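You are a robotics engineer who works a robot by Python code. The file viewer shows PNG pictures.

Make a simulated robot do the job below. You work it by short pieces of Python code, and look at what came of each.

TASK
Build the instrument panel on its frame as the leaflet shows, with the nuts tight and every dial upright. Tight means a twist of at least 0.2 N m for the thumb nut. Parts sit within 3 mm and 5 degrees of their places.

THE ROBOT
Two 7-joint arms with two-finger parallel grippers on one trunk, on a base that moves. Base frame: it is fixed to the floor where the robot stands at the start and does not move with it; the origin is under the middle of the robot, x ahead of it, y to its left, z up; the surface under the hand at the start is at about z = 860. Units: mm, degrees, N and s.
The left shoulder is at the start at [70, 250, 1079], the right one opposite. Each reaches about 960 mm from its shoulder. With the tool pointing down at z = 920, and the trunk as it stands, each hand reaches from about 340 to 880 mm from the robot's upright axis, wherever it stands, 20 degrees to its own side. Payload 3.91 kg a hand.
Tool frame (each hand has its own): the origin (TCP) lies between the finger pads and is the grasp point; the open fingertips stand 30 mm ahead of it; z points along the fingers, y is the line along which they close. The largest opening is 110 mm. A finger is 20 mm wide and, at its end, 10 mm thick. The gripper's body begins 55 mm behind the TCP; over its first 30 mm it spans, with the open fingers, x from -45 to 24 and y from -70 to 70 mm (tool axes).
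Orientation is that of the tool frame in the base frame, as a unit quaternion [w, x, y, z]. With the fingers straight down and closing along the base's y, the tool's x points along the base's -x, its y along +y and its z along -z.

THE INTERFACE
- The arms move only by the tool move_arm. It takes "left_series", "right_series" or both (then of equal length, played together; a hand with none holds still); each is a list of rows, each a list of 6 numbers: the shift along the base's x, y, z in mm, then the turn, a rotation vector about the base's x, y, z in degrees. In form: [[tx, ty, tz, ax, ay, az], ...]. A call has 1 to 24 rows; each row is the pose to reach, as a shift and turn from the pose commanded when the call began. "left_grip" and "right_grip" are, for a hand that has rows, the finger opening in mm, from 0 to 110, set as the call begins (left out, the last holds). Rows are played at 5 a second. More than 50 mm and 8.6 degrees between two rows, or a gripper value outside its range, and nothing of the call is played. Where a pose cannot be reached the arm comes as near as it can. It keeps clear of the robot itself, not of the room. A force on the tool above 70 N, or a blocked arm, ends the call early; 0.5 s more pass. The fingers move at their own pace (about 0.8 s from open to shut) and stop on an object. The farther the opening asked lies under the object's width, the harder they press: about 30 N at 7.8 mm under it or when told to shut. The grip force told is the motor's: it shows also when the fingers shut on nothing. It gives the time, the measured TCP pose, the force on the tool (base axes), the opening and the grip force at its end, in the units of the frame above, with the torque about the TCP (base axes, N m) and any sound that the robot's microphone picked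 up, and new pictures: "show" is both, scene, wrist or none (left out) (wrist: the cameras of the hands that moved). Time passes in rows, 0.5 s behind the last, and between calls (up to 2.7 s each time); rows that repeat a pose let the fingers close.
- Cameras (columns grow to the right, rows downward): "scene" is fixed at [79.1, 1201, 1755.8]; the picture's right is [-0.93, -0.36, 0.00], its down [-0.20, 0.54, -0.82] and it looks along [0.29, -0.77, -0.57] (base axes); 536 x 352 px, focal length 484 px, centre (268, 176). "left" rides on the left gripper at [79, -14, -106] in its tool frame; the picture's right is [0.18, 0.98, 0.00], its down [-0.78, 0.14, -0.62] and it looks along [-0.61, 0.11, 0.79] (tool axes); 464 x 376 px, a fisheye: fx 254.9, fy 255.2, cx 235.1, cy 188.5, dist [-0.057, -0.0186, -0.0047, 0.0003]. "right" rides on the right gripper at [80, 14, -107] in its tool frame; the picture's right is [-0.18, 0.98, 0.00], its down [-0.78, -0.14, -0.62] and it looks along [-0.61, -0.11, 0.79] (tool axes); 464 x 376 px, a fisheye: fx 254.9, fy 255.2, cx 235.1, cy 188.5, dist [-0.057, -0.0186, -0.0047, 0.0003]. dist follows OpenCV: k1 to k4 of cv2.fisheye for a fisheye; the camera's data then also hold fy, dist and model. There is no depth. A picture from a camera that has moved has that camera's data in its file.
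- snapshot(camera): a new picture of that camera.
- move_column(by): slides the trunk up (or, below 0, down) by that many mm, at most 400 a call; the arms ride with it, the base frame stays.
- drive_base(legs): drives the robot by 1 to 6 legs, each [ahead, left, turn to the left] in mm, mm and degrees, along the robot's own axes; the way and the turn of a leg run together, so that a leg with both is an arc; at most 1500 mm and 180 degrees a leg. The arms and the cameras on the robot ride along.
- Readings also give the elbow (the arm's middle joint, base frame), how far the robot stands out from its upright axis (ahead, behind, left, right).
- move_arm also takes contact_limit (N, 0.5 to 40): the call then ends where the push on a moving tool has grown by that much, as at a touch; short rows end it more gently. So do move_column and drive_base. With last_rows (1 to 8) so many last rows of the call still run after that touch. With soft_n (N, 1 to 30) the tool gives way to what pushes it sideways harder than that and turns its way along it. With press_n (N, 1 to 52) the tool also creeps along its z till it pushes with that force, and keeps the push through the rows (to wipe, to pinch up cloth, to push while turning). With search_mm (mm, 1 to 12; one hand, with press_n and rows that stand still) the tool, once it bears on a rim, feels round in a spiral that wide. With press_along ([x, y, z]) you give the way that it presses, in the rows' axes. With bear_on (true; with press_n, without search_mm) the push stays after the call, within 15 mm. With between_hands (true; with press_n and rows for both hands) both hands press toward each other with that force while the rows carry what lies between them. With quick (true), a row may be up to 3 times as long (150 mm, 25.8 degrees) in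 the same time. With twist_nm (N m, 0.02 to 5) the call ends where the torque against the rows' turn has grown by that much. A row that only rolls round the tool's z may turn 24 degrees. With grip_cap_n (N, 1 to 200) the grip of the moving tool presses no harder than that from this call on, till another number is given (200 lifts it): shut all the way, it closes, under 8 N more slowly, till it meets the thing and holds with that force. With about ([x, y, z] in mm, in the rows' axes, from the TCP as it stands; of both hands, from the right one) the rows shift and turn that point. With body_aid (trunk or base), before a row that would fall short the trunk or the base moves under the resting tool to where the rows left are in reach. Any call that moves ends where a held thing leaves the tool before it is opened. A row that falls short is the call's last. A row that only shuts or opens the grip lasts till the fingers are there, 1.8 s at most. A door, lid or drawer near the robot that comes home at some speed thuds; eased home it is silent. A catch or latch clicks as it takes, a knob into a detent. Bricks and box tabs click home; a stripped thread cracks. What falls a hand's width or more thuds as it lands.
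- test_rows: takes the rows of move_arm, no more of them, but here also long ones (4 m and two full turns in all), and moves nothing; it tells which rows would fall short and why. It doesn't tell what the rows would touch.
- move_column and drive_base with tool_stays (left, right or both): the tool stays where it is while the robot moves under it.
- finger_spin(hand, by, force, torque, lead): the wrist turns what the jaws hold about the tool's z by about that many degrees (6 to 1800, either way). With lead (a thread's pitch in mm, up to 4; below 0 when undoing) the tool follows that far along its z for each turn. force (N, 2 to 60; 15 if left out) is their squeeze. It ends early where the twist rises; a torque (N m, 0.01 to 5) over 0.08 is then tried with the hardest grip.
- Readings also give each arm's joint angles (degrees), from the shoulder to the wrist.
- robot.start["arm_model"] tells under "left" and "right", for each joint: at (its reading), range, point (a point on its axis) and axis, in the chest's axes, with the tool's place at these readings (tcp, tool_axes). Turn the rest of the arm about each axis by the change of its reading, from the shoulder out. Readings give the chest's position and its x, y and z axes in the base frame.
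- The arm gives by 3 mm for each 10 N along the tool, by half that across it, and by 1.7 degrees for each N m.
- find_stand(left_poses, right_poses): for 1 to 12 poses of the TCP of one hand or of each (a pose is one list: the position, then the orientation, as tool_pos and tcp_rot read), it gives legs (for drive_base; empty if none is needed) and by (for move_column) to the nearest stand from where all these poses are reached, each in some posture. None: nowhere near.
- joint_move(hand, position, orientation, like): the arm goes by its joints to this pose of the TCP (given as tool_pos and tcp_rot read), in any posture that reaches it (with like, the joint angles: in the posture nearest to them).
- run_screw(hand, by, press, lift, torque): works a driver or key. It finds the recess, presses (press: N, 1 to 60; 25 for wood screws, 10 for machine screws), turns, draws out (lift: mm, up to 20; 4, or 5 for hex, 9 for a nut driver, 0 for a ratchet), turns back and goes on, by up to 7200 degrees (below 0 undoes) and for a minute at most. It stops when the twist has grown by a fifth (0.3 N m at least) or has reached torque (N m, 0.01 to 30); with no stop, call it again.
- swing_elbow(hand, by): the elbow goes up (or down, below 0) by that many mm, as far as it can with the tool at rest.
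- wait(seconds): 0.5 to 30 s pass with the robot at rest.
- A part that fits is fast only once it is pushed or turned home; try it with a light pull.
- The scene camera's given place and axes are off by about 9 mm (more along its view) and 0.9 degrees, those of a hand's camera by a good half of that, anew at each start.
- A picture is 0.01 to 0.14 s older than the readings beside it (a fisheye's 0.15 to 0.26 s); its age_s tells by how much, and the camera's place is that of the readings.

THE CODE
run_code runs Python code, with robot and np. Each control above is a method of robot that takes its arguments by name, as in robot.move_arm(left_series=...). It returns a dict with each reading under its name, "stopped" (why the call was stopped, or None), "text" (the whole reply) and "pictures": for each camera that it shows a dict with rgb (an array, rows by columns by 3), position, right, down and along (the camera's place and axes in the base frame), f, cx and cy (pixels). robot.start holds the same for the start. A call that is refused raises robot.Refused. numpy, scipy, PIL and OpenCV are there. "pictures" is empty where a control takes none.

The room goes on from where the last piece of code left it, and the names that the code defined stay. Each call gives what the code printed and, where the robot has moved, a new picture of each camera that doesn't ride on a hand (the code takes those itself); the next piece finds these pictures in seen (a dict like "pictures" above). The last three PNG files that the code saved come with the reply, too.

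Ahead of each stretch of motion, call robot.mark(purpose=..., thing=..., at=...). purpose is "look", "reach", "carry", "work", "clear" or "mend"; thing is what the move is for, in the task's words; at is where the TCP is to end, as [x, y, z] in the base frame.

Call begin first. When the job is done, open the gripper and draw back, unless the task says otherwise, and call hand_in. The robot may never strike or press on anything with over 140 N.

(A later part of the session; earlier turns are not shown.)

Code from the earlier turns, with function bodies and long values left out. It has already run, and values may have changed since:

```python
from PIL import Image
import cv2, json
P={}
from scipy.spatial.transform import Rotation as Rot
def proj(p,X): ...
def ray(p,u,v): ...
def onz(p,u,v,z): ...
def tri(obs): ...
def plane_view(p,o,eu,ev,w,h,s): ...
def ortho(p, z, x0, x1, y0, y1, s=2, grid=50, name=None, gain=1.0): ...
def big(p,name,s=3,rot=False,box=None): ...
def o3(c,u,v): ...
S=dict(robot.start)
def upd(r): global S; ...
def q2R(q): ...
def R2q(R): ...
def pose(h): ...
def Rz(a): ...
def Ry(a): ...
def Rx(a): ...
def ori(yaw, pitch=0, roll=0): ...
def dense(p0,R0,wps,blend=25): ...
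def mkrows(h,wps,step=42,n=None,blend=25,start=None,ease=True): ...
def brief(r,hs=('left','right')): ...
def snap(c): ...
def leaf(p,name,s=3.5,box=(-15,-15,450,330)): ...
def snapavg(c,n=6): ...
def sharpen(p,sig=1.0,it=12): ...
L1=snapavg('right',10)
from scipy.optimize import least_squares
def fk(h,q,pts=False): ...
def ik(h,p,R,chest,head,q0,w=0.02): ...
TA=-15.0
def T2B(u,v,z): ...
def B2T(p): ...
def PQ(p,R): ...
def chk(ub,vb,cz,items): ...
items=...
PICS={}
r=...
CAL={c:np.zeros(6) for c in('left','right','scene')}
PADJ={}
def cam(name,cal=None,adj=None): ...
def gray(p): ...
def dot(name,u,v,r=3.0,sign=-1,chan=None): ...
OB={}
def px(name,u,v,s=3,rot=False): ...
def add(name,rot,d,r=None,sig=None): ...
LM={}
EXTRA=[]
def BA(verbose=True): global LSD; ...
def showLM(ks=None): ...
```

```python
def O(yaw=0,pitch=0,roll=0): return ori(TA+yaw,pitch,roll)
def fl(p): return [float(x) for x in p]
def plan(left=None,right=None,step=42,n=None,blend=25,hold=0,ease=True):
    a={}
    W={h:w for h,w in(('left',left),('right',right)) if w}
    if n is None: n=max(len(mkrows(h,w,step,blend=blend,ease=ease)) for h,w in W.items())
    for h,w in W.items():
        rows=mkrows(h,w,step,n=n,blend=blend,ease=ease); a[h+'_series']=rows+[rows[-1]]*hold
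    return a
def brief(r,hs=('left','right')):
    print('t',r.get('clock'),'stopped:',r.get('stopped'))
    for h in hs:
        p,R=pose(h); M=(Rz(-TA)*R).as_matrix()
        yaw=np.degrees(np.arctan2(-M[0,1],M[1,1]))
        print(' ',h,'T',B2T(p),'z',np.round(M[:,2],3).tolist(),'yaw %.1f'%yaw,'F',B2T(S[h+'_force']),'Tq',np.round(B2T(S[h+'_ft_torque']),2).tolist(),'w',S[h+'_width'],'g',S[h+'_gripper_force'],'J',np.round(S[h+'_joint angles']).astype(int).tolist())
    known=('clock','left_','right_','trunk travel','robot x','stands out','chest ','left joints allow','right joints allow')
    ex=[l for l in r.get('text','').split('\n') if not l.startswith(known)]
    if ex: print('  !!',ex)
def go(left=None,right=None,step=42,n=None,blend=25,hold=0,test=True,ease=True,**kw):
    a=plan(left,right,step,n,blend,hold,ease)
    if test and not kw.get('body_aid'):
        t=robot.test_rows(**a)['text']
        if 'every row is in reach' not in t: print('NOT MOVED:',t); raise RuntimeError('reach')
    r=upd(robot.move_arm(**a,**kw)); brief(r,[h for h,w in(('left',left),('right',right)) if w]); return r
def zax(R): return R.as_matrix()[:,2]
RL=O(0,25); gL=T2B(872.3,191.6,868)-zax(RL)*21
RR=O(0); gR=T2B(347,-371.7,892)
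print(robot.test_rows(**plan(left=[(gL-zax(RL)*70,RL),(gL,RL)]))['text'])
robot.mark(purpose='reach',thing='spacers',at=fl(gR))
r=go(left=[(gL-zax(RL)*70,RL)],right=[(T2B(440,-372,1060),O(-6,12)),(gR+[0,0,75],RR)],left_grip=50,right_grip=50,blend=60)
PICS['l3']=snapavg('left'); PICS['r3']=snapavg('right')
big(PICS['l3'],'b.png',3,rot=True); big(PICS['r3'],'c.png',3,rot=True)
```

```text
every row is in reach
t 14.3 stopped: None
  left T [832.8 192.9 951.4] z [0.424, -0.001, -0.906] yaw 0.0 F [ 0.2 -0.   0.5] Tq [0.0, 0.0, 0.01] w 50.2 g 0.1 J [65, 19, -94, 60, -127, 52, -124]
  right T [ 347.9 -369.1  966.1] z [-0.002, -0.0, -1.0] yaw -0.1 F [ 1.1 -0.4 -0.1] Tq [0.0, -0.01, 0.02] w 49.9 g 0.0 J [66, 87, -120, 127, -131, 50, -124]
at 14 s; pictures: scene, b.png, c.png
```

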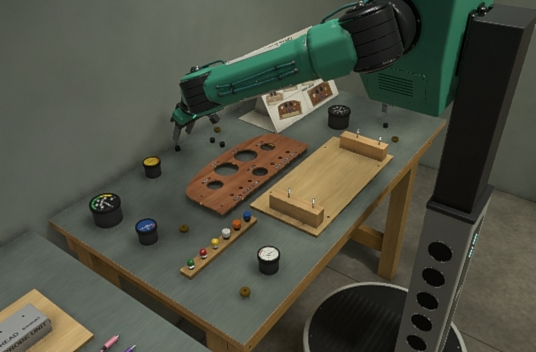

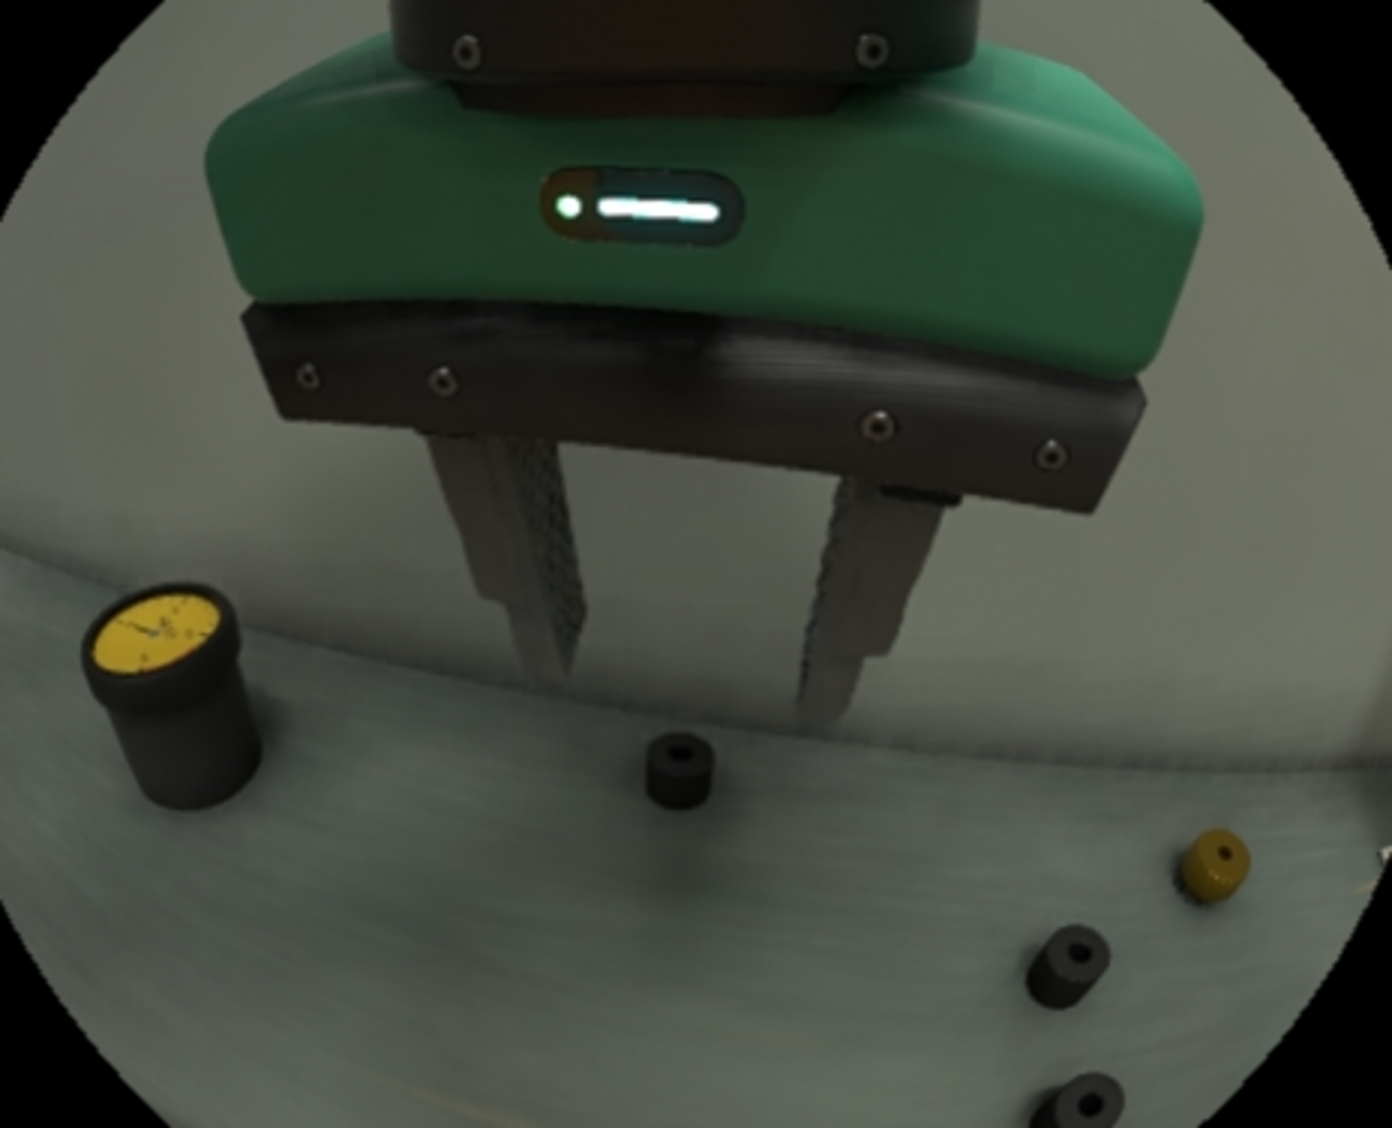

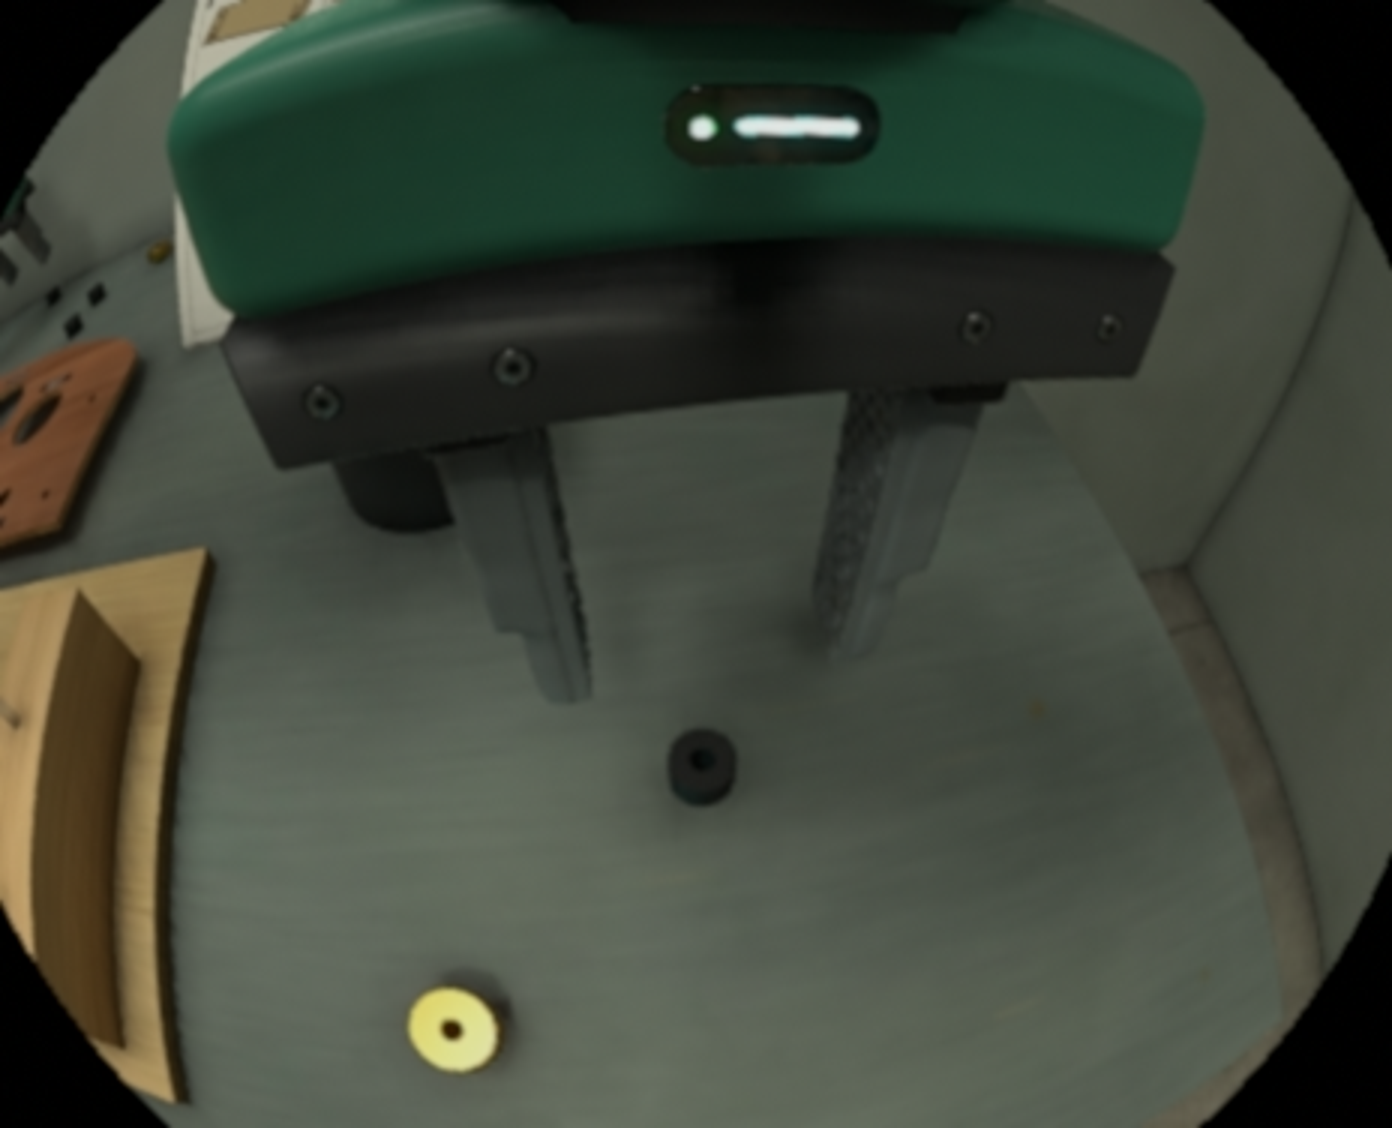

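```python
def zoom(name,box,s=8,gain=1.0,gamma=1.0,marks=None,out=None,sh=0):
    # box in 180-degree rotated native pixels (hand cams); returns image with pixel ticks
    p=PICS[name] if isinstance(name,str) else name
    f=p.get('f32',p['rgb'].astype(np.float32))
    if sh: f=sharpen(p,sh,10)['rgb'].astype(np.float32)
    rot=p['cam']!='scene'; H,W=f.shape[:2]
    if rot: f=f[::-1,::-1]
    x0,y0,x1,y1=box; c=np.ascontiguousarray(f[y0:y1,x0:x1])
    c=cv2.resize(c,None,fx=s,fy=s,interpolation=cv2.INTER_CUBIC)
    c=np.ascontiguousarray((np.clip(c*gain/255,0,1)**gamma*255).astype(np.uint8))
    for x in range((x0+9)//10*10,x1,10):
        X=int((x-x0+.5)*s); cv2.line(c,(X,0),(X,6),(255,255,0),1); cv2.putText(c,str(x),(X-12,18),0,.4,(255,255,0),1)
    for y in range((y0+9)//10*10,y1,10):
        Y=int((y-y0+.5)*s); cv2.line(c,(0,Y),(6,Y),(255,255,0),1); cv2.putText(c,str(y),(8,Y+4),0,.4,(255,255,0),1)
    for m in marks or []:
        m=np.atleast_2d(m)
        for u,v in m:
            if rot: u,v=W-1-u,H-1-v
            if abs(u)<2000: cv2.circle(c,(int(((u-x0+.5)*s-.5)*16),int(((v-y0+.5)*s-.5)*16)),16 if len(m)>6 else 32,(255,0,0) if len(m)>6 else (0,255,0),-1,cv2.LINE_AA,4)
    if out: Image.fromarray(c).save(out)
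    return c
def stack(ims,out,ax=0):
    m=max(i.shape[1-ax] for i in ims)
    ims=[np.pad(i,((0,m-i.shape[0]),(0,4),(0,0)) if ax else ((0,4),(0,m-i.shape[1]),(0,0))) for i in ims]
    Image.fromarray(np.concatenate(ims,ax)).save(out)
stack([zoom('l2',(110,160,360,260),6,1.5,.8),zoom('l0',(110,160,360,260),6,1.5,.8)],'a.png')
stack([zoom('r2',(110,160,360,260),6,1.5,.8),zoom('r0',(110,160,360,260),6,1.5,.8)],'b.png')
stack([zoom('l3',(150,190,310,280),8,2,.8),zoom('r3',(150,190,310,280),8,2,.8)],'c.png')
```

```text
at 14 s; pictures: a.png, b.png, c.png
```

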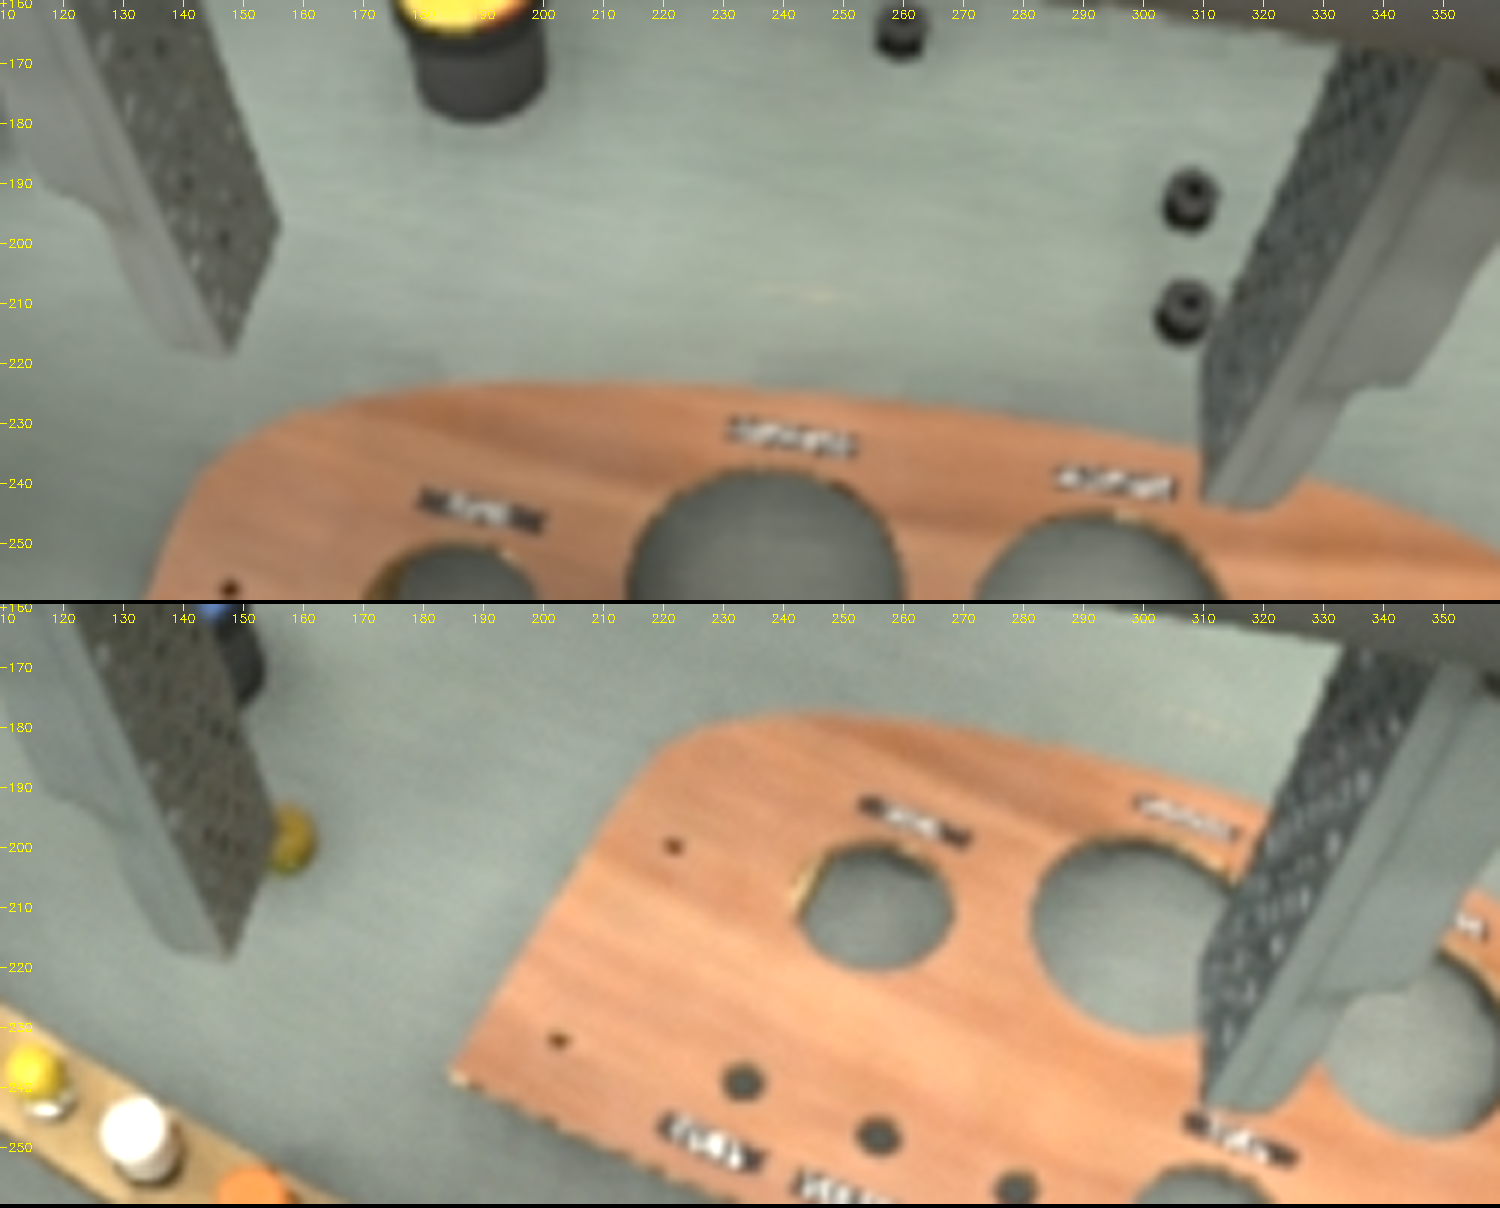

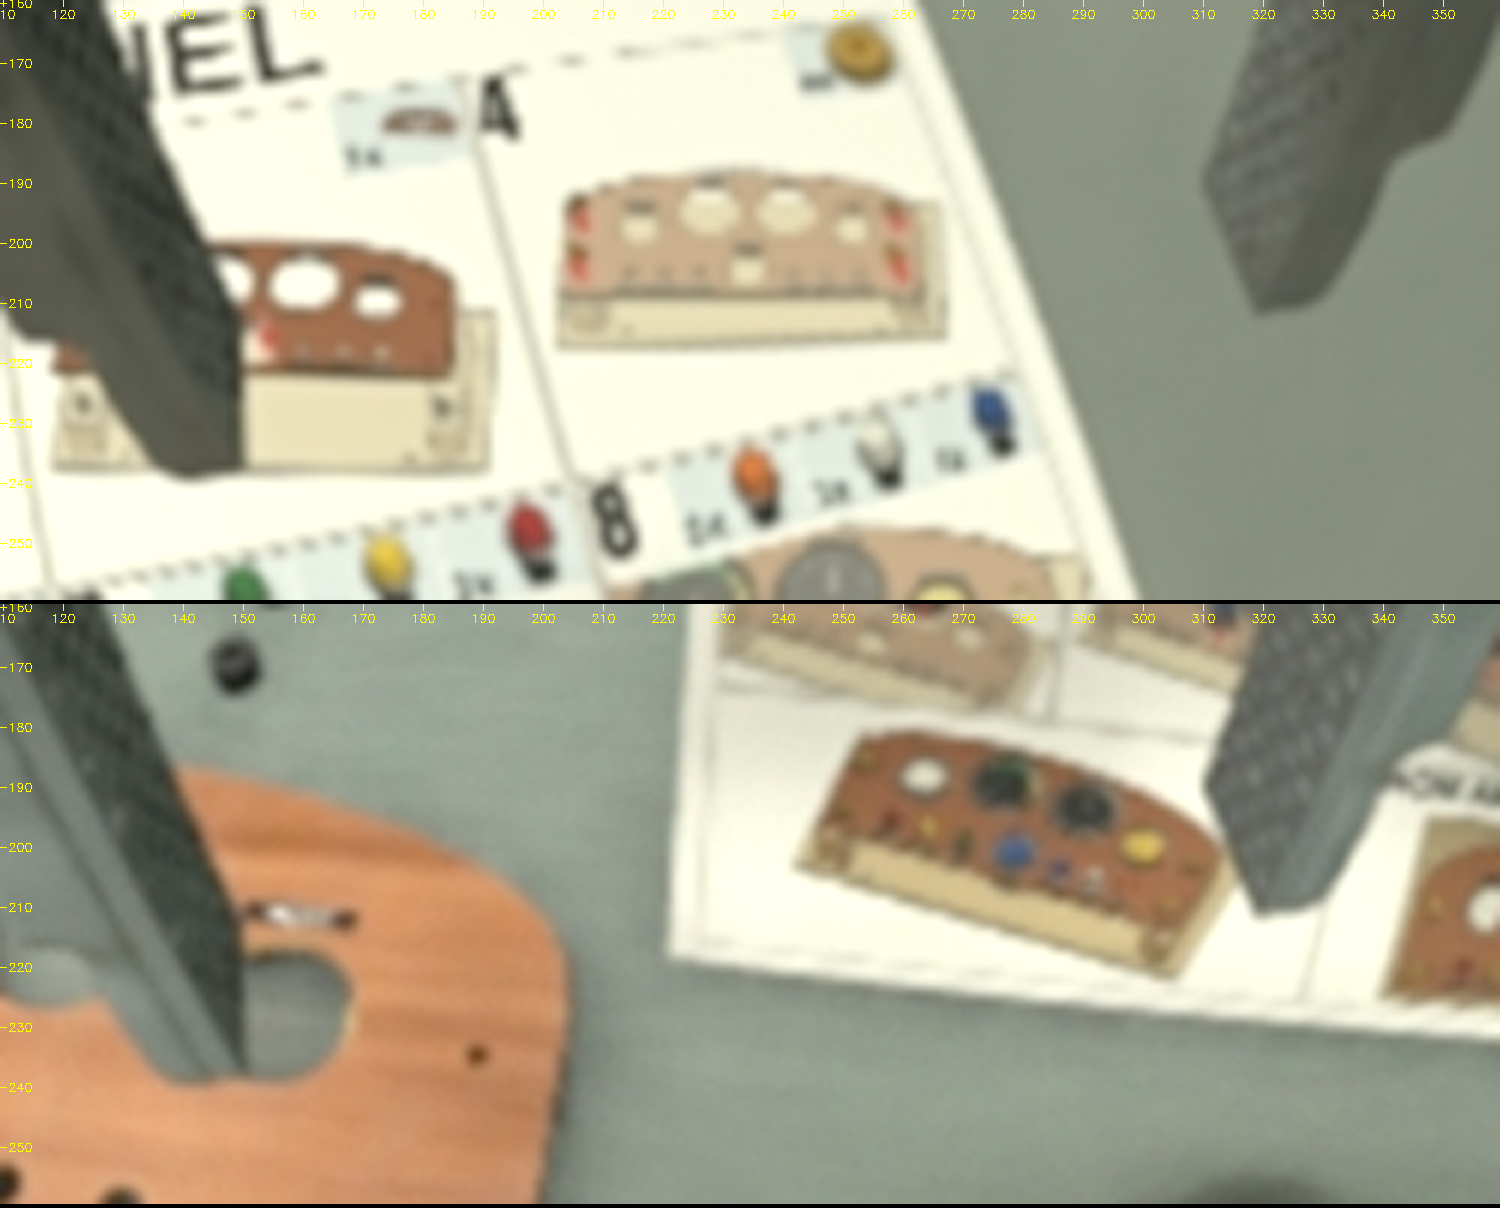

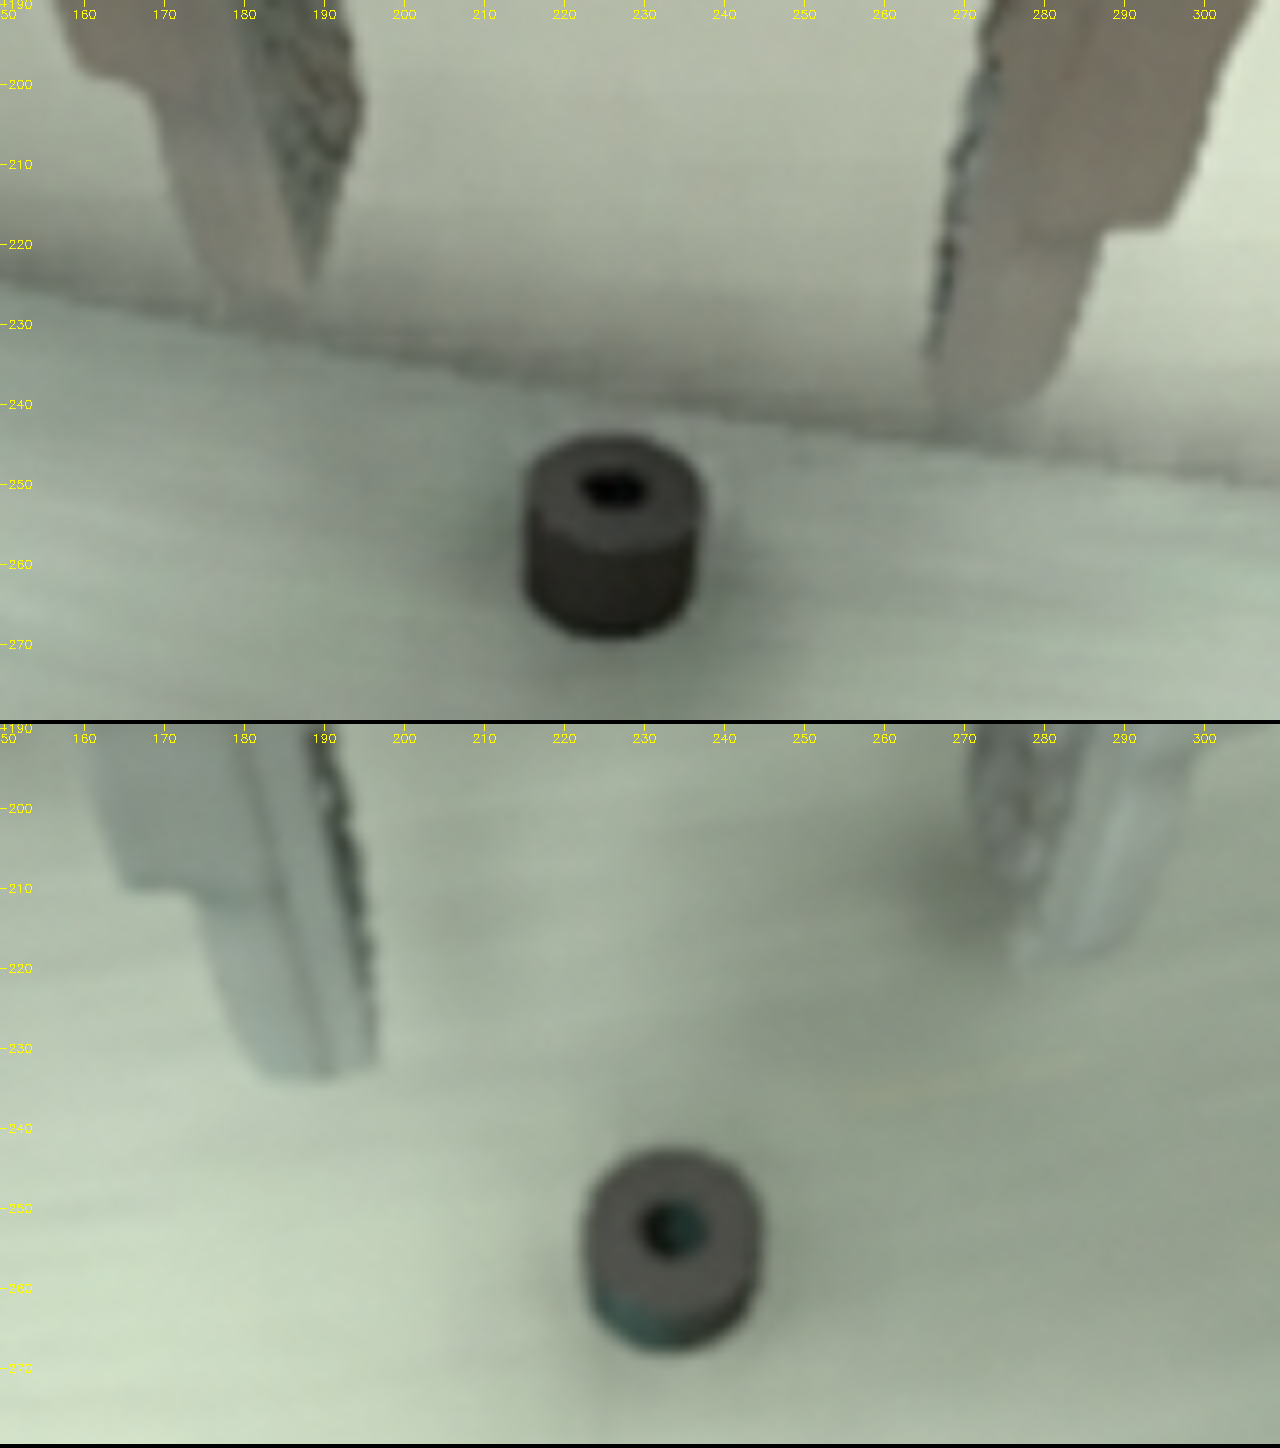

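```python
def rp(u,v): return (463-u,375-v)
def mount(c):
    ts=[];As=[]
    for n,p in PICS.items():
        if p['cam']==c:
            t,R=p['tool']; q=cam(p,np.zeros(6)); ts.append(R.inv().apply(q['position']-t)); As.append(R.inv().as_matrix()@p['_A'])
    U,_,V=np.linalg.svd(np.mean(As,0)); A=U@V
    m={k:PICS[c[0]+'0'][k] for k in('f','fy','cx','cy','dist','model','cam')}; m.update(position=np.mean(ts,0),right=A[:,0],down=A[:,1],along=A[:,2]); return m
MT={c:mount(c) for c in('left','right')}
print(MT['left']['position'],MT['right']['position'])
FO={'left':[((10,54.95,30),rp(147.6,218.8)),((-10,54.95,30),rp(156.3,197.3)),((10,-54.95,30),rp(310,243.4)),((-10,-54.95,30),rp(309.5,220.5)),((10,25.1,30),rp(188.5,226)),((-10,25.1,30),rp(195.3,202.5)),((10,-25.1,30),rp(265.3,239))],
    'right':[((10,54.95,30),rp(150,238)),((10,-54.95,30),rp(318.8,212)),((-10,-54.95,30),rp(310,189.5)),((10,24.95,30),rp(196.8,232.3)),((10,-24.95,30),rp(276,219.5))]}
def fres(c,cal): return np.array([proj(cam(MT[c],cal),X)-uv for X,uv in FO[c]])
for c in FO: print(c,fres(c,CAL[c]).tolist(),'\n  nominal',np.round(fres(c,np.zeros(6)),1).tolist())
SC={'left':[px('l3',u,v,3,True) for u,v in[(308,376),(443,381),(878,426),(1051,455)]],'right':[px('r3',u,v,3,True) for u,v in[(322,402),(512,367),(976,327),(1109,328)]]}
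for c in SC:
    SC[c]=[dot(c[0]+'3',*a,2.2) for a in SC[c]]
    q=cam(MT[c]); print(c,[q['position']+ray(q,*a)*(24-q['position'][0])/ray(q,*a)[0] for a in SC[c]])
```

```text
[  79.   -13.7 -106.2] [  79.5   13.7 -107.7]
left [[1.773159267194501, -1.4951227444928463], [1.2784802710789904, 0.41639039535206734], [-0.01734245265640766, -2.035020229921429], [-0.6410701724449268, 1.2423568778176843], [1.1694098171836345, -2.200033260618966], [0.6324857670254573, -0.7232395380548269], [0.44577560145810935, -1.1537851649545985]] 
  nominal [[5.0, 0.3], [3.7, 3.2], [-4.7, -2.6], [-5.4, 2.1], [2.7, -1.1], [1.4, 1.6], [-2.0, -1.2]]
right [[0.6907988910655263, -1.7767265005398087], [2.6811058636382086, -1.79003293438916], [3.5747612402519167, -0.8877341534000607], [0.8094640867053045, -1.7139472504893263], [1.6586190119566595, -2.213175732281144]] 
  nominal [[7.8, -8.2], [6.0, -7.1], [7.0, -5.3], [7.4, -8.2], [6.3, -8.1]]
left [array([ 24. ,  43.2, -62.9]), array([ 24. ,  23.8, -63. ]), array([ 24. , -23.5, -63.1]), array([ 24. , -43. , -63.2])]
right [array([ 24. ,  44.1, -64.9]), array([ 24. ,  23.8, -64.9]), array([ 24. , -25.5, -65. ]), array([ 24. , -45.8, -64.9])]
at 14 s; pictures: none, as the robot has not moved
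```

```python
def g_f(L,C): return np.concatenate([fres(c,C[c]).ravel()/.8 for c in FO])
def g_s(L,C):
    Q={}
    for c in SC:
        q=cam(MT[c],C[c]); Q[c]=np.array([q['position']+ray(q,*a)*(24-q['position'][0])/ray(q,*a)[0] for a in SC[c]])
    l,r=Q['left'],Q['right']
    return np.r_[(l-r)[:,1:].ravel(),l[0,1]+l[3,1],l[1,1]+l[2,1],r[0,1]+r[3,1],r[1,1]+r[2,1],l[0,2]-l[3,2],r[0,2]-r[3,2]]/.2
def g_v(L,C):
    o=[]
    for k in('s1','s2','s3','s4'):
        if k+'t' in L and k in L: o+=list((L[k+'t'][:2]-L[k][:2])/.2)
    return np.array(o+[0])
EXTRA[:]=[g_f,g_s,g_v]
add('l3',True,dict(s3t=(680,753),s2t=(1080,953),s1t=(1091,1104)),5.5)
add('l3',True,dict(n1t=(1225,853)),3.5)
add('l3',True,dict(s3=(680,770),s2=(1068,967)),sig=.5)
add('r3',True,dict(s4t=(702,759)),5.5); add('r3',True,dict(n4t=(452,1029)),5)
add('r3',True,dict(s4=(702,766),cTR=(206,548),lfBL=(184,347),s1=(73,326),s2=(96,295),s3=(53,297)))
add('r3',True,dict(hRn=(45,494),hRf=(92,398)),2.8,.4)
for n,k,uv in[('l2','s2t',rp(308.3,190.8)),('l2','s1t',rp(307.7,209.5))]: OB[(n,k)]=(*uv,.5)
add('s2',False,dict(n4t=(1185,414),n1t=(652,385),s4t=(1156,372),s3t=(533,439)))
BA(); showLM(['s1','s1t','s2','s2t','s3','s3t','s4','s4t','n1t','n4t','n2','n3','tLf','hLf','hRn','bLf','lfBL'])
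print(g_f(None,CAL).round(1)); print(g_s(None,CAL).round(1))
```

```text
left [-0.05, -0.63, -10.92, -0.74, -0.04, 0.36] sd [0.16, 0.35, 0.55, 0.11, 0.08, 0.05]
right [3.05, -5.16, -2.36, -0.29, 0.62, -0.16] sd [0.15, 0.34, 0.52, 0.11, 0.08, 0.05]
scene [3.05, 1.79, 4.58, 0.03, -0.29, 0.44] sd [3.58, 4.43, 3.76, 0.16, 0.13, 0.16]
l0 20 rms 0.27 worst pBL 0.67 [-0.27, 0.13, 0.06, 0.0, 0.05, 0.03]
l2 25 rms 0.32 worst lfBL 0.67 [0.35, -0.06, -0.13, 0.0, -0.06, -0.03]
l3 6 rms 0.15 worst s3 0.27 [-0.18, -0.1, -0.03, -0.0, 0.01, -0.01]
r0 21 rms 0.39 worst lfBR 1.11 [0.09, 0.04, 0.36, 0.01, -0.04, 0.01]
r1 5 rms 0.47 worst s3 0.72 [-0.08, 0.11, -0.15, 0.0, 0.02, 0.03]
r2 2 rms 0.34 worst lfTR 0.39 [0.02, 0.06, -0.07, 0.01, 0.01, 0.0]
r3 10 rms 0.36 worst s3 0.66 [0.09, -0.17, -0.03, -0.01, -0.01, -0.06]
s2 28 rms 0.38 worst lfBL 1.15 []
s1 [764.2  85.7 863.7] [0.8 0.9 1.3]
s1t [764.2  85.7 870.2] [0.7 0.9 1.4]
s2 [812.3  83.5 864.2] [0.9 0.9 1.2]
s2t [812.3  83.5 871. ] [0.9 0.9 1.2]
s3 [874.8 195.4 865.1] [1.9 0.5 1.6]
s3t [874.8 195.5 871.9] [1.9 0.5 1.6]
s4 [ 348.9 -370.   864.1] [1.  0.7 2.3]
s4t [ 348.9 -370.   869.4] [1.  0.7 2.3]
n1t [857.6   4.9 860.3] [10.4 21.3 16.3]
n4t [ 276.4 -290.9  871.9] [0.6 0.9 2.9]
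n2 [553.  495.5 873. ] [1.2 1.4 2.1]
n3 [276.1 577.1 872.9] [1.  1.7 1.9]
tLf [358.2 268.8 951.3] [1.1 1.  2.7]
hLf [602.7 365.  881. ] [1.6 0.9 2.7]
hRn [521.1 -43.6 877. ] [0.7 0.6 1. ]
bLf [453.5 222.2 869.4] [0.7 0.5 1.2]
lfBL [651.  -97.3 861.9] [1.3 1.1 1.6]
[ 0.  -0.7 -0.5  1.1  0.5 -0.8 -0.3  2.7  0.1 -1.3 -0.6 -0.1  0.5  0.3  0.1 -0.7  0.1 -0.3  1.5  0.9 -0.7 -0.5 -0.8 -0.9]
[-0.2  0.2 -0.1  0.  -0.1  0.2  0.4 -0.3  0.2 -0.2 -0.   0.  -0.  -0.6]
at 14 s; pictures: none, as the robot has not moved
```

```python
def at(name,k,z): return onz(cam(name),*OB[(name,k)][:2],z)
s3=at('l3','s3t',871.5); s4=at('r3','s4t',871.5); print(B2T(s3),B2T(s4))
def circ(c,r,n=40): 
    a=np.linspace(0,2*np.pi,n,endpoint=False); return np.asarray(c)+r*np.c_[np.cos(a),np.sin(a),0*a]
ims=[]
for n,c in(('l3',s3),('r3',s4)):
    ims.append(zoom(n,(200,230,260,280),12,2.2,.8,[proj(cam(n),circ(c,9)),proj(cam(n),circ(c,3.3)),proj(cam(n),circ(c-[0,0,12],9))]))
stack(ims,'a.png',1)
gL=np.r_[s3[:2],866.7]+T2B(4,0,0)-zax(RL)*30
gR=np.r_[s4[:2],892.5]
robot.mark(purpose='reach',thing='spacers',at=fl(gL))
r=go(left=[(gL,RL)],right=[(gR,RR)],step=24,left_grip=40,right_grip=40)
print(B2T(gL),B2T(gR))
PICS['l4']=snapavg('left'); PICS['r4']=snapavg('right')
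stack([zoom('l4',(160,160,300,270),8,2.2,.8),zoom('r4',(160,160,300,270),8,2.2,.8)],'b.png',1)
```

```text
[875.2 195.6 871.5] [ 348.1 -369.7  871.5]
t 15.8 stopped: None
  left T [867.  195.9 892.9] z [0.422, -0.001, -0.907] yaw 0.1 F [-0.4  0.4 -0.2] Tq [0.01, 0.01, -0.04] w 39.9 g 0.1 J [61, 9, -93, 37, -121, 43, -136]
  right T [ 347.9 -372.4  893. ] z [-0.004, 0.001, -1.0] yaw -0.1 F [-0.2 -0.3 -0.6] Tq [0.0, 0.02, 0.02] w 39.9 g 0.2 J [58, 78, -122, 117, -138, 42, -117]
[866.5 195.6 893.9] [ 348.1 -369.7  892.5]
at 16 s; pictures: scene, a.png
```

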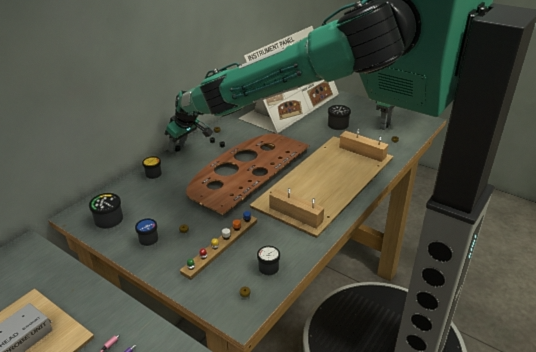

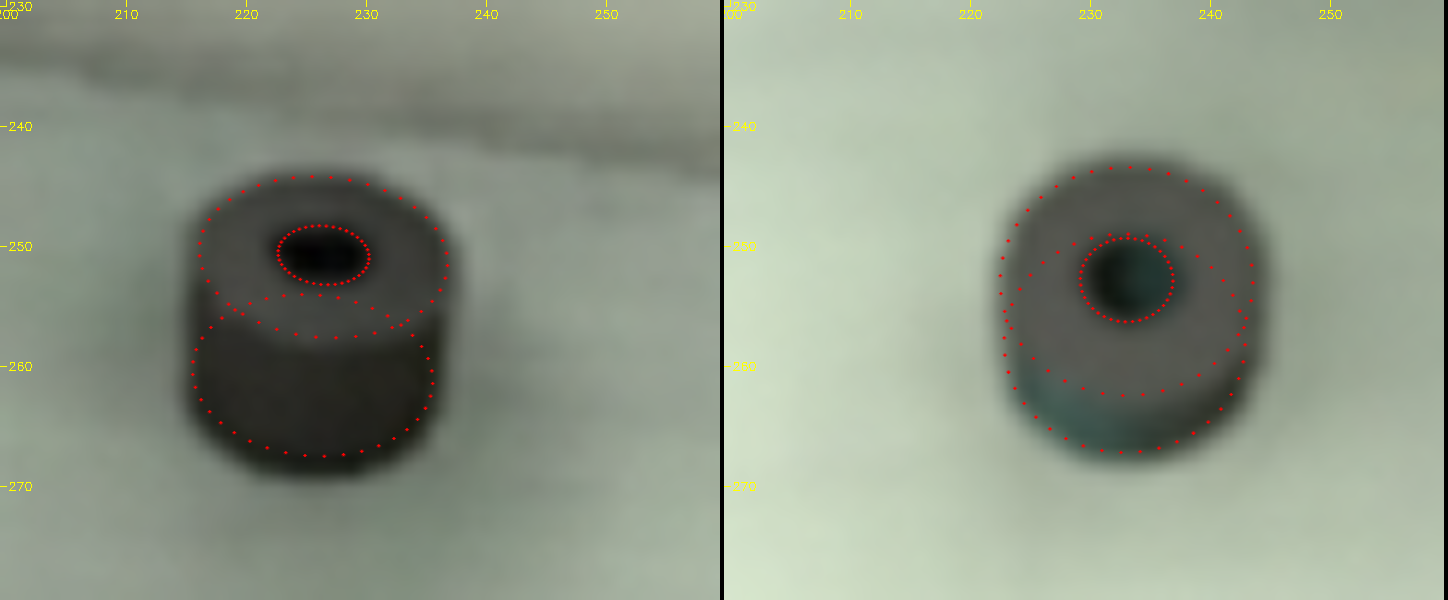

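```python
for n,p in PICS.items():
    if p['cam']!='scene':
        t,R=p['tool']; q=cam(p,np.zeros(6)); print(n,np.round(R.inv().apply(q['position']-t),2).tolist(),np.round(np.degrees(Rot.from_matrix(R.inv().as_matrix()@p['_A']).as_rotvec()),2).tolist())
stack([zoom('l4',(160,160,300,270),5,2.2,.8),zoom('r4',(160,160,300,270),5,2.2,.8)],'c.png',1)
```

```text
l0 [80.21, -14.1, -106.24] [-31.63, -26.48, 76.57]
r0 [79.52, 13.0, -107.44] [-27.8, -33.16, 96.14]
r1 [79.28, 13.64, -108.01] [-27.71, -32.92, 96.08]
l1 [79.02, -14.08, -107.47] [-31.6, -26.36, 76.52]
l2 [78.7, -12.92, -106.65] [-31.5, -26.34, 76.53]
r2 [79.18, 15.2, -107.07] [-27.71, -33.04, 96.18]
l3 [78.18, -13.88, -104.42] [-31.69, -26.34, 76.56]
r3 [79.87, 13.13, -108.15] [-27.64, -33.05, 96.08]
l4 [79.78, -14.95, -106.9] [-31.59, -26.35, 76.69]
r4 [80.34, 15.32, -107.74] [-27.68, -33.19, 96.07]
at 16 s; pictures: c.png
```

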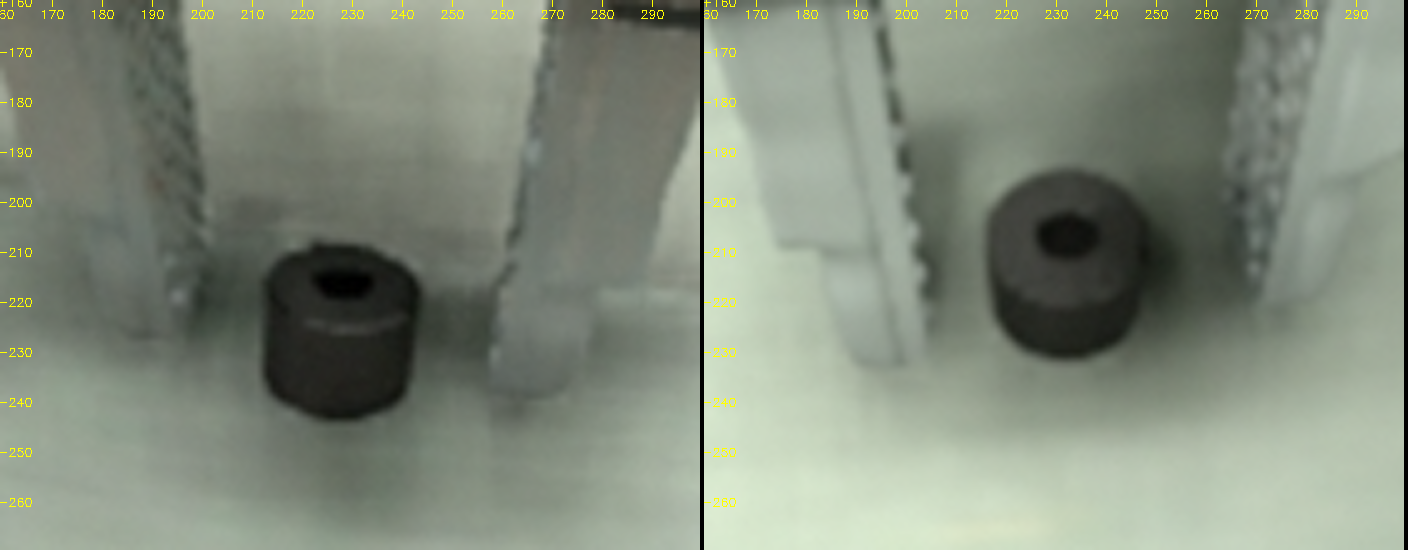

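```python
import inspect
add('s2',False,dict(tLn=(940,596),tRf=(1075,389),tRn=(1141,412)))
for k in('tLf','tLn','tRf','tRn'): print(k,B2T(at('s2',k,951.3)))
stack([zoom('s2',(265,180,335,235),10),zoom('s2',(330,120,400,175),10)],'a.png',1)
CMD={}
def camtool(p):
    m=MT[p['cam']]; q=cam(p,np.zeros(6)); Am=np.array([m['right'],m['down'],m['along']]).T
    R=Rot.from_matrix(p['_A']@Am.T); return q['position']-R.apply(m['position']),R
MT={c:mount(c) for c in('left','right')}
for h in('left','right'):
    a=pose(h); b=camtool(PICS[h[0]+'4']); print(B2T(a[0]),B2T(b[0]))
    CMD[h]=((a[0]+b[0])/2,RL if h=='left' else RR)
def mk(h,w,step,n=None,blend=25,ease=True): return mkrows(h,w,step,n=n,blend=blend,ease=ease,start=CMD[h])
def plan(left=None,right=None,step=42,n=None,blend=25,hold=0,ease=True,pre=0):
    a={}; W={h:w for h,w in(('left',left),('right',right)) if w}
    if n is None: n=max(len(mk(h,w,step,blend=blend,ease=ease)) for h,w in W.items())
    for h,w in W.items():
        rows=mk(h,w,step,n=n,blend=blend,ease=ease); a[h+'_series']=[[0.]*6]*pre+rows+[rows[-1]]*hold
    return a
def track(a,r,free=True):
    for h in('left','right'):
        if h+'_series' not in a: continue
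        row=a[h+'_series'][-1]; p,R=CMD[h]; p=p+np.array(row[:3]); R=Rot.from_rotvec(np.radians(row[3:]))*R
        m,Rm=pose(h); e=m-p; er=(Rm*R.inv()).as_rotvec()
        if r['stopped'] or not free or np.linalg.norm(e)>4: CMD[h]=(m,Rm if np.degrees(np.linalg.norm(er))>.4 else R)
        else: CMD[h]=(p+.3*e,Rot.from_rotvec(.3*er)*R)
        print('   ',h,'meas-cmd',B2T(e),np.round(np.degrees(B2T(er)),2).tolist())
def run(a,test=True,free=True,**kw):
    if test and not kw.get('body_aid'):
        t=robot.test_rows(**a)['text']
        if 'every row is in reach' not in t: print('NOT MOVED:',t); raise RuntimeError('reach')
    r=upd(robot.move_arm(**a,**kw)); brief(r,[h for h in('left','right') if h+'_series' in a]); track(a,r,free); return r
def go(left=None,right=None,step=42,n=None,blend=25,hold=0,test=True,ease=True,pre=0,free=True,**kw):
    return run(plan(left,right,step,n,blend,hold,ease,pre),test,free,**kw)
def tst(**kw):
    a=plan(**kw); print(len(list(a.values())[0]),robot.test_rows(**a)['text'])
offL=RL.inv().apply(np.r_[s3[:2],858]-CMD['left'][0]); print(offL)
for yaw in(0,-20,-40,-60,-80):
    R=O(yaw,25); e=T2B(358,269,962)-R.apply(offL)
    tst(left=[(CMD['left'][0]+T2B(-30,0,60),RL),(T2B(600,230,1010),O(yaw/2,25)),(e+[0,0,10],R),(e-[0,0,40],R)])
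tst(right=[(CMD['right'][0]+[0,0,80],RR),(T2B(278,-200,1010),RR),(T2B(278,-140,1000),RR),(T2B(278,-140,955),RR)])
```

```text
tLf [357.5 268.5 951.3]
tLn [278.4 268.5 951.3]
tRf [ 352.6 -139.9  951.3]
tRn [ 270.9 -135.4  951.3]
[867.  195.9 892.9] [866.2 194.8 893.1]
[ 347.9 -372.4  893. ] [ 347.3 -371.4  893.2]
[ 7.   0.2 35.3]
16 left hand would fall short: row 14, 15, 16 (row 14: joint 3, 5 at its end (1 is at the shoulder); short by 40.0 mm and 1.0 degrees; another posture of the arm reaches the last pose; with body_aid the robot looks for a place from which the rows are in reach)
16 left hand would fall short: row 13, 14, 15, 16 (row 13: joint 5 at its end (1 is at the shoulder); short by 16.0 mm and 1.0 degrees; another posture of the arm reaches the last pose; with body_aid the robot looks for a place from which the rows are in reach)
16 every row is in reach
16 every row is in reach
16 every row is in reach
10 right hand would fall short: row 7, 8 (row 7: joint 4 at its end (1 is at the shoulder); short by 27.0 mm and 0.0 degrees; another posture of the arm reaches the last pose; with body_aid the robot looks for a place from which the rows are in reach)
at 16 s; pictures: scene, a.png
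```

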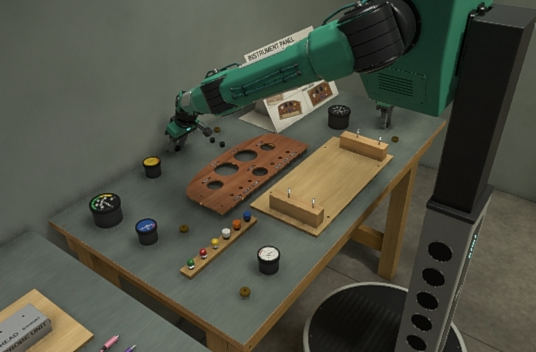

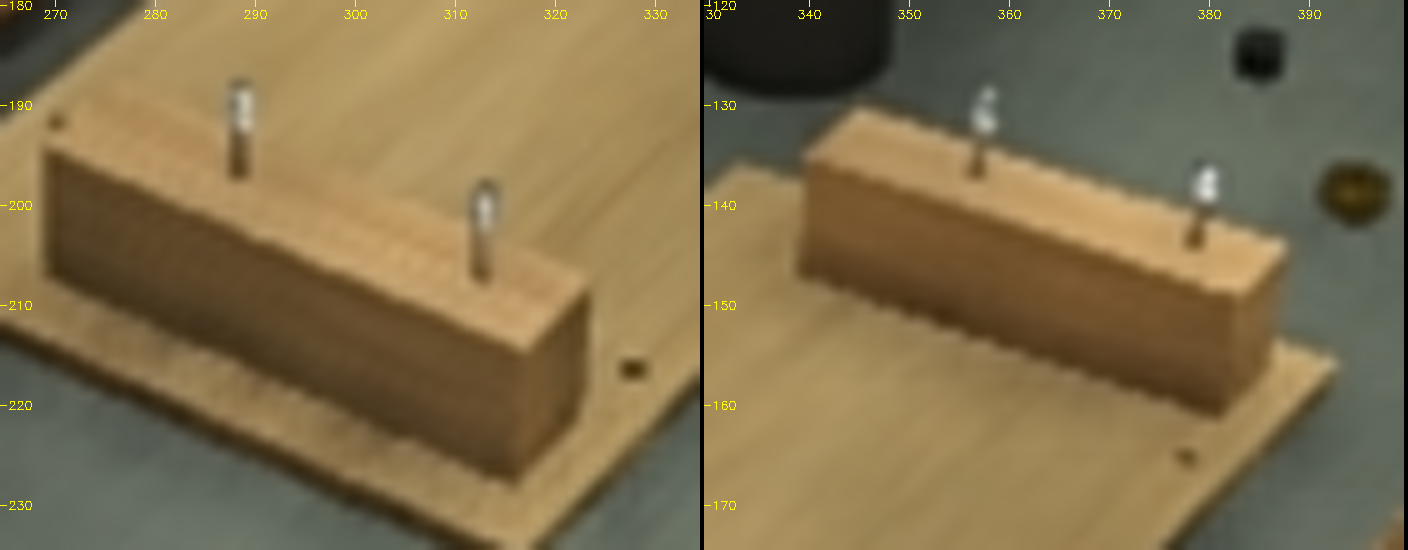

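```python
RLs=O(-50,25); eL=T2B(358,269,968)-RLs.apply(offL)+T2B(12,-4,0)
wl=[(CMD['left'][0]+T2B(-25,0,55),RL),(T2B(620,230,1000),O(-22,25)),(eL,RLs)]
wr=[(CMD['right'][0]+T2B(0,2,85),RR),(T2B(340,-260,1003),RR),(T2B(300,-138,999),RR)]
a=plan(left=wl,right=wr,blend=40); print(robot.test_rows(**a)['text'])
tst(right=wr+[(T2B(272,-138,996),RR),(T2B(272,-138,950),RR)])
robot.mark(purpose='reach',thing='spacers',at=fl(gR))
r=run(dict(left_series=[[0.]*6]*2,right_series=[fl(T2B(0,1.7,0))+[0,0,0]]*2),left_grip=8,right_grip=8)
PICS['l5']=snapavg('left'); PICS['r5']=snapavg('right')
stack([zoom('l5',(160,160,300,270),5,2.2,.8),zoom('r5',(160,160,300,270),5,2.2,.8)],'c.png',1)
```

```text
every row is in reach
11 every row is in reach
t 16.6 stopped: None
  left T [867.8 196.2 892.8] z [0.422, 0.001, -0.907] yaw 0.2 F [-0.4  0.9  0.3] Tq [0.0, 0.0, 0.01] w 18.1 g 30.3 J [61, 9, -93, 37, -121, 43, -137]
  right T [ 347.7 -371.2  893.4] z [-0.004, 0.001, -1.0] yaw -0.1 F [-0.1 -0.5 -0.5] Tq [0.0, 0.0, -0.01] w 17.6 g 29.3 J [58, 78, -122, 117, -138, 42, -117]
    left meas-cmd [ 1.1  0.8 -0.2] [-0.02, 0.07, 0.16]
    right meas-cmd [ 0.1 -1.   0.3] [0.08, 0.24, -0.06]
at 17 s; pictures: scene, c.png
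```

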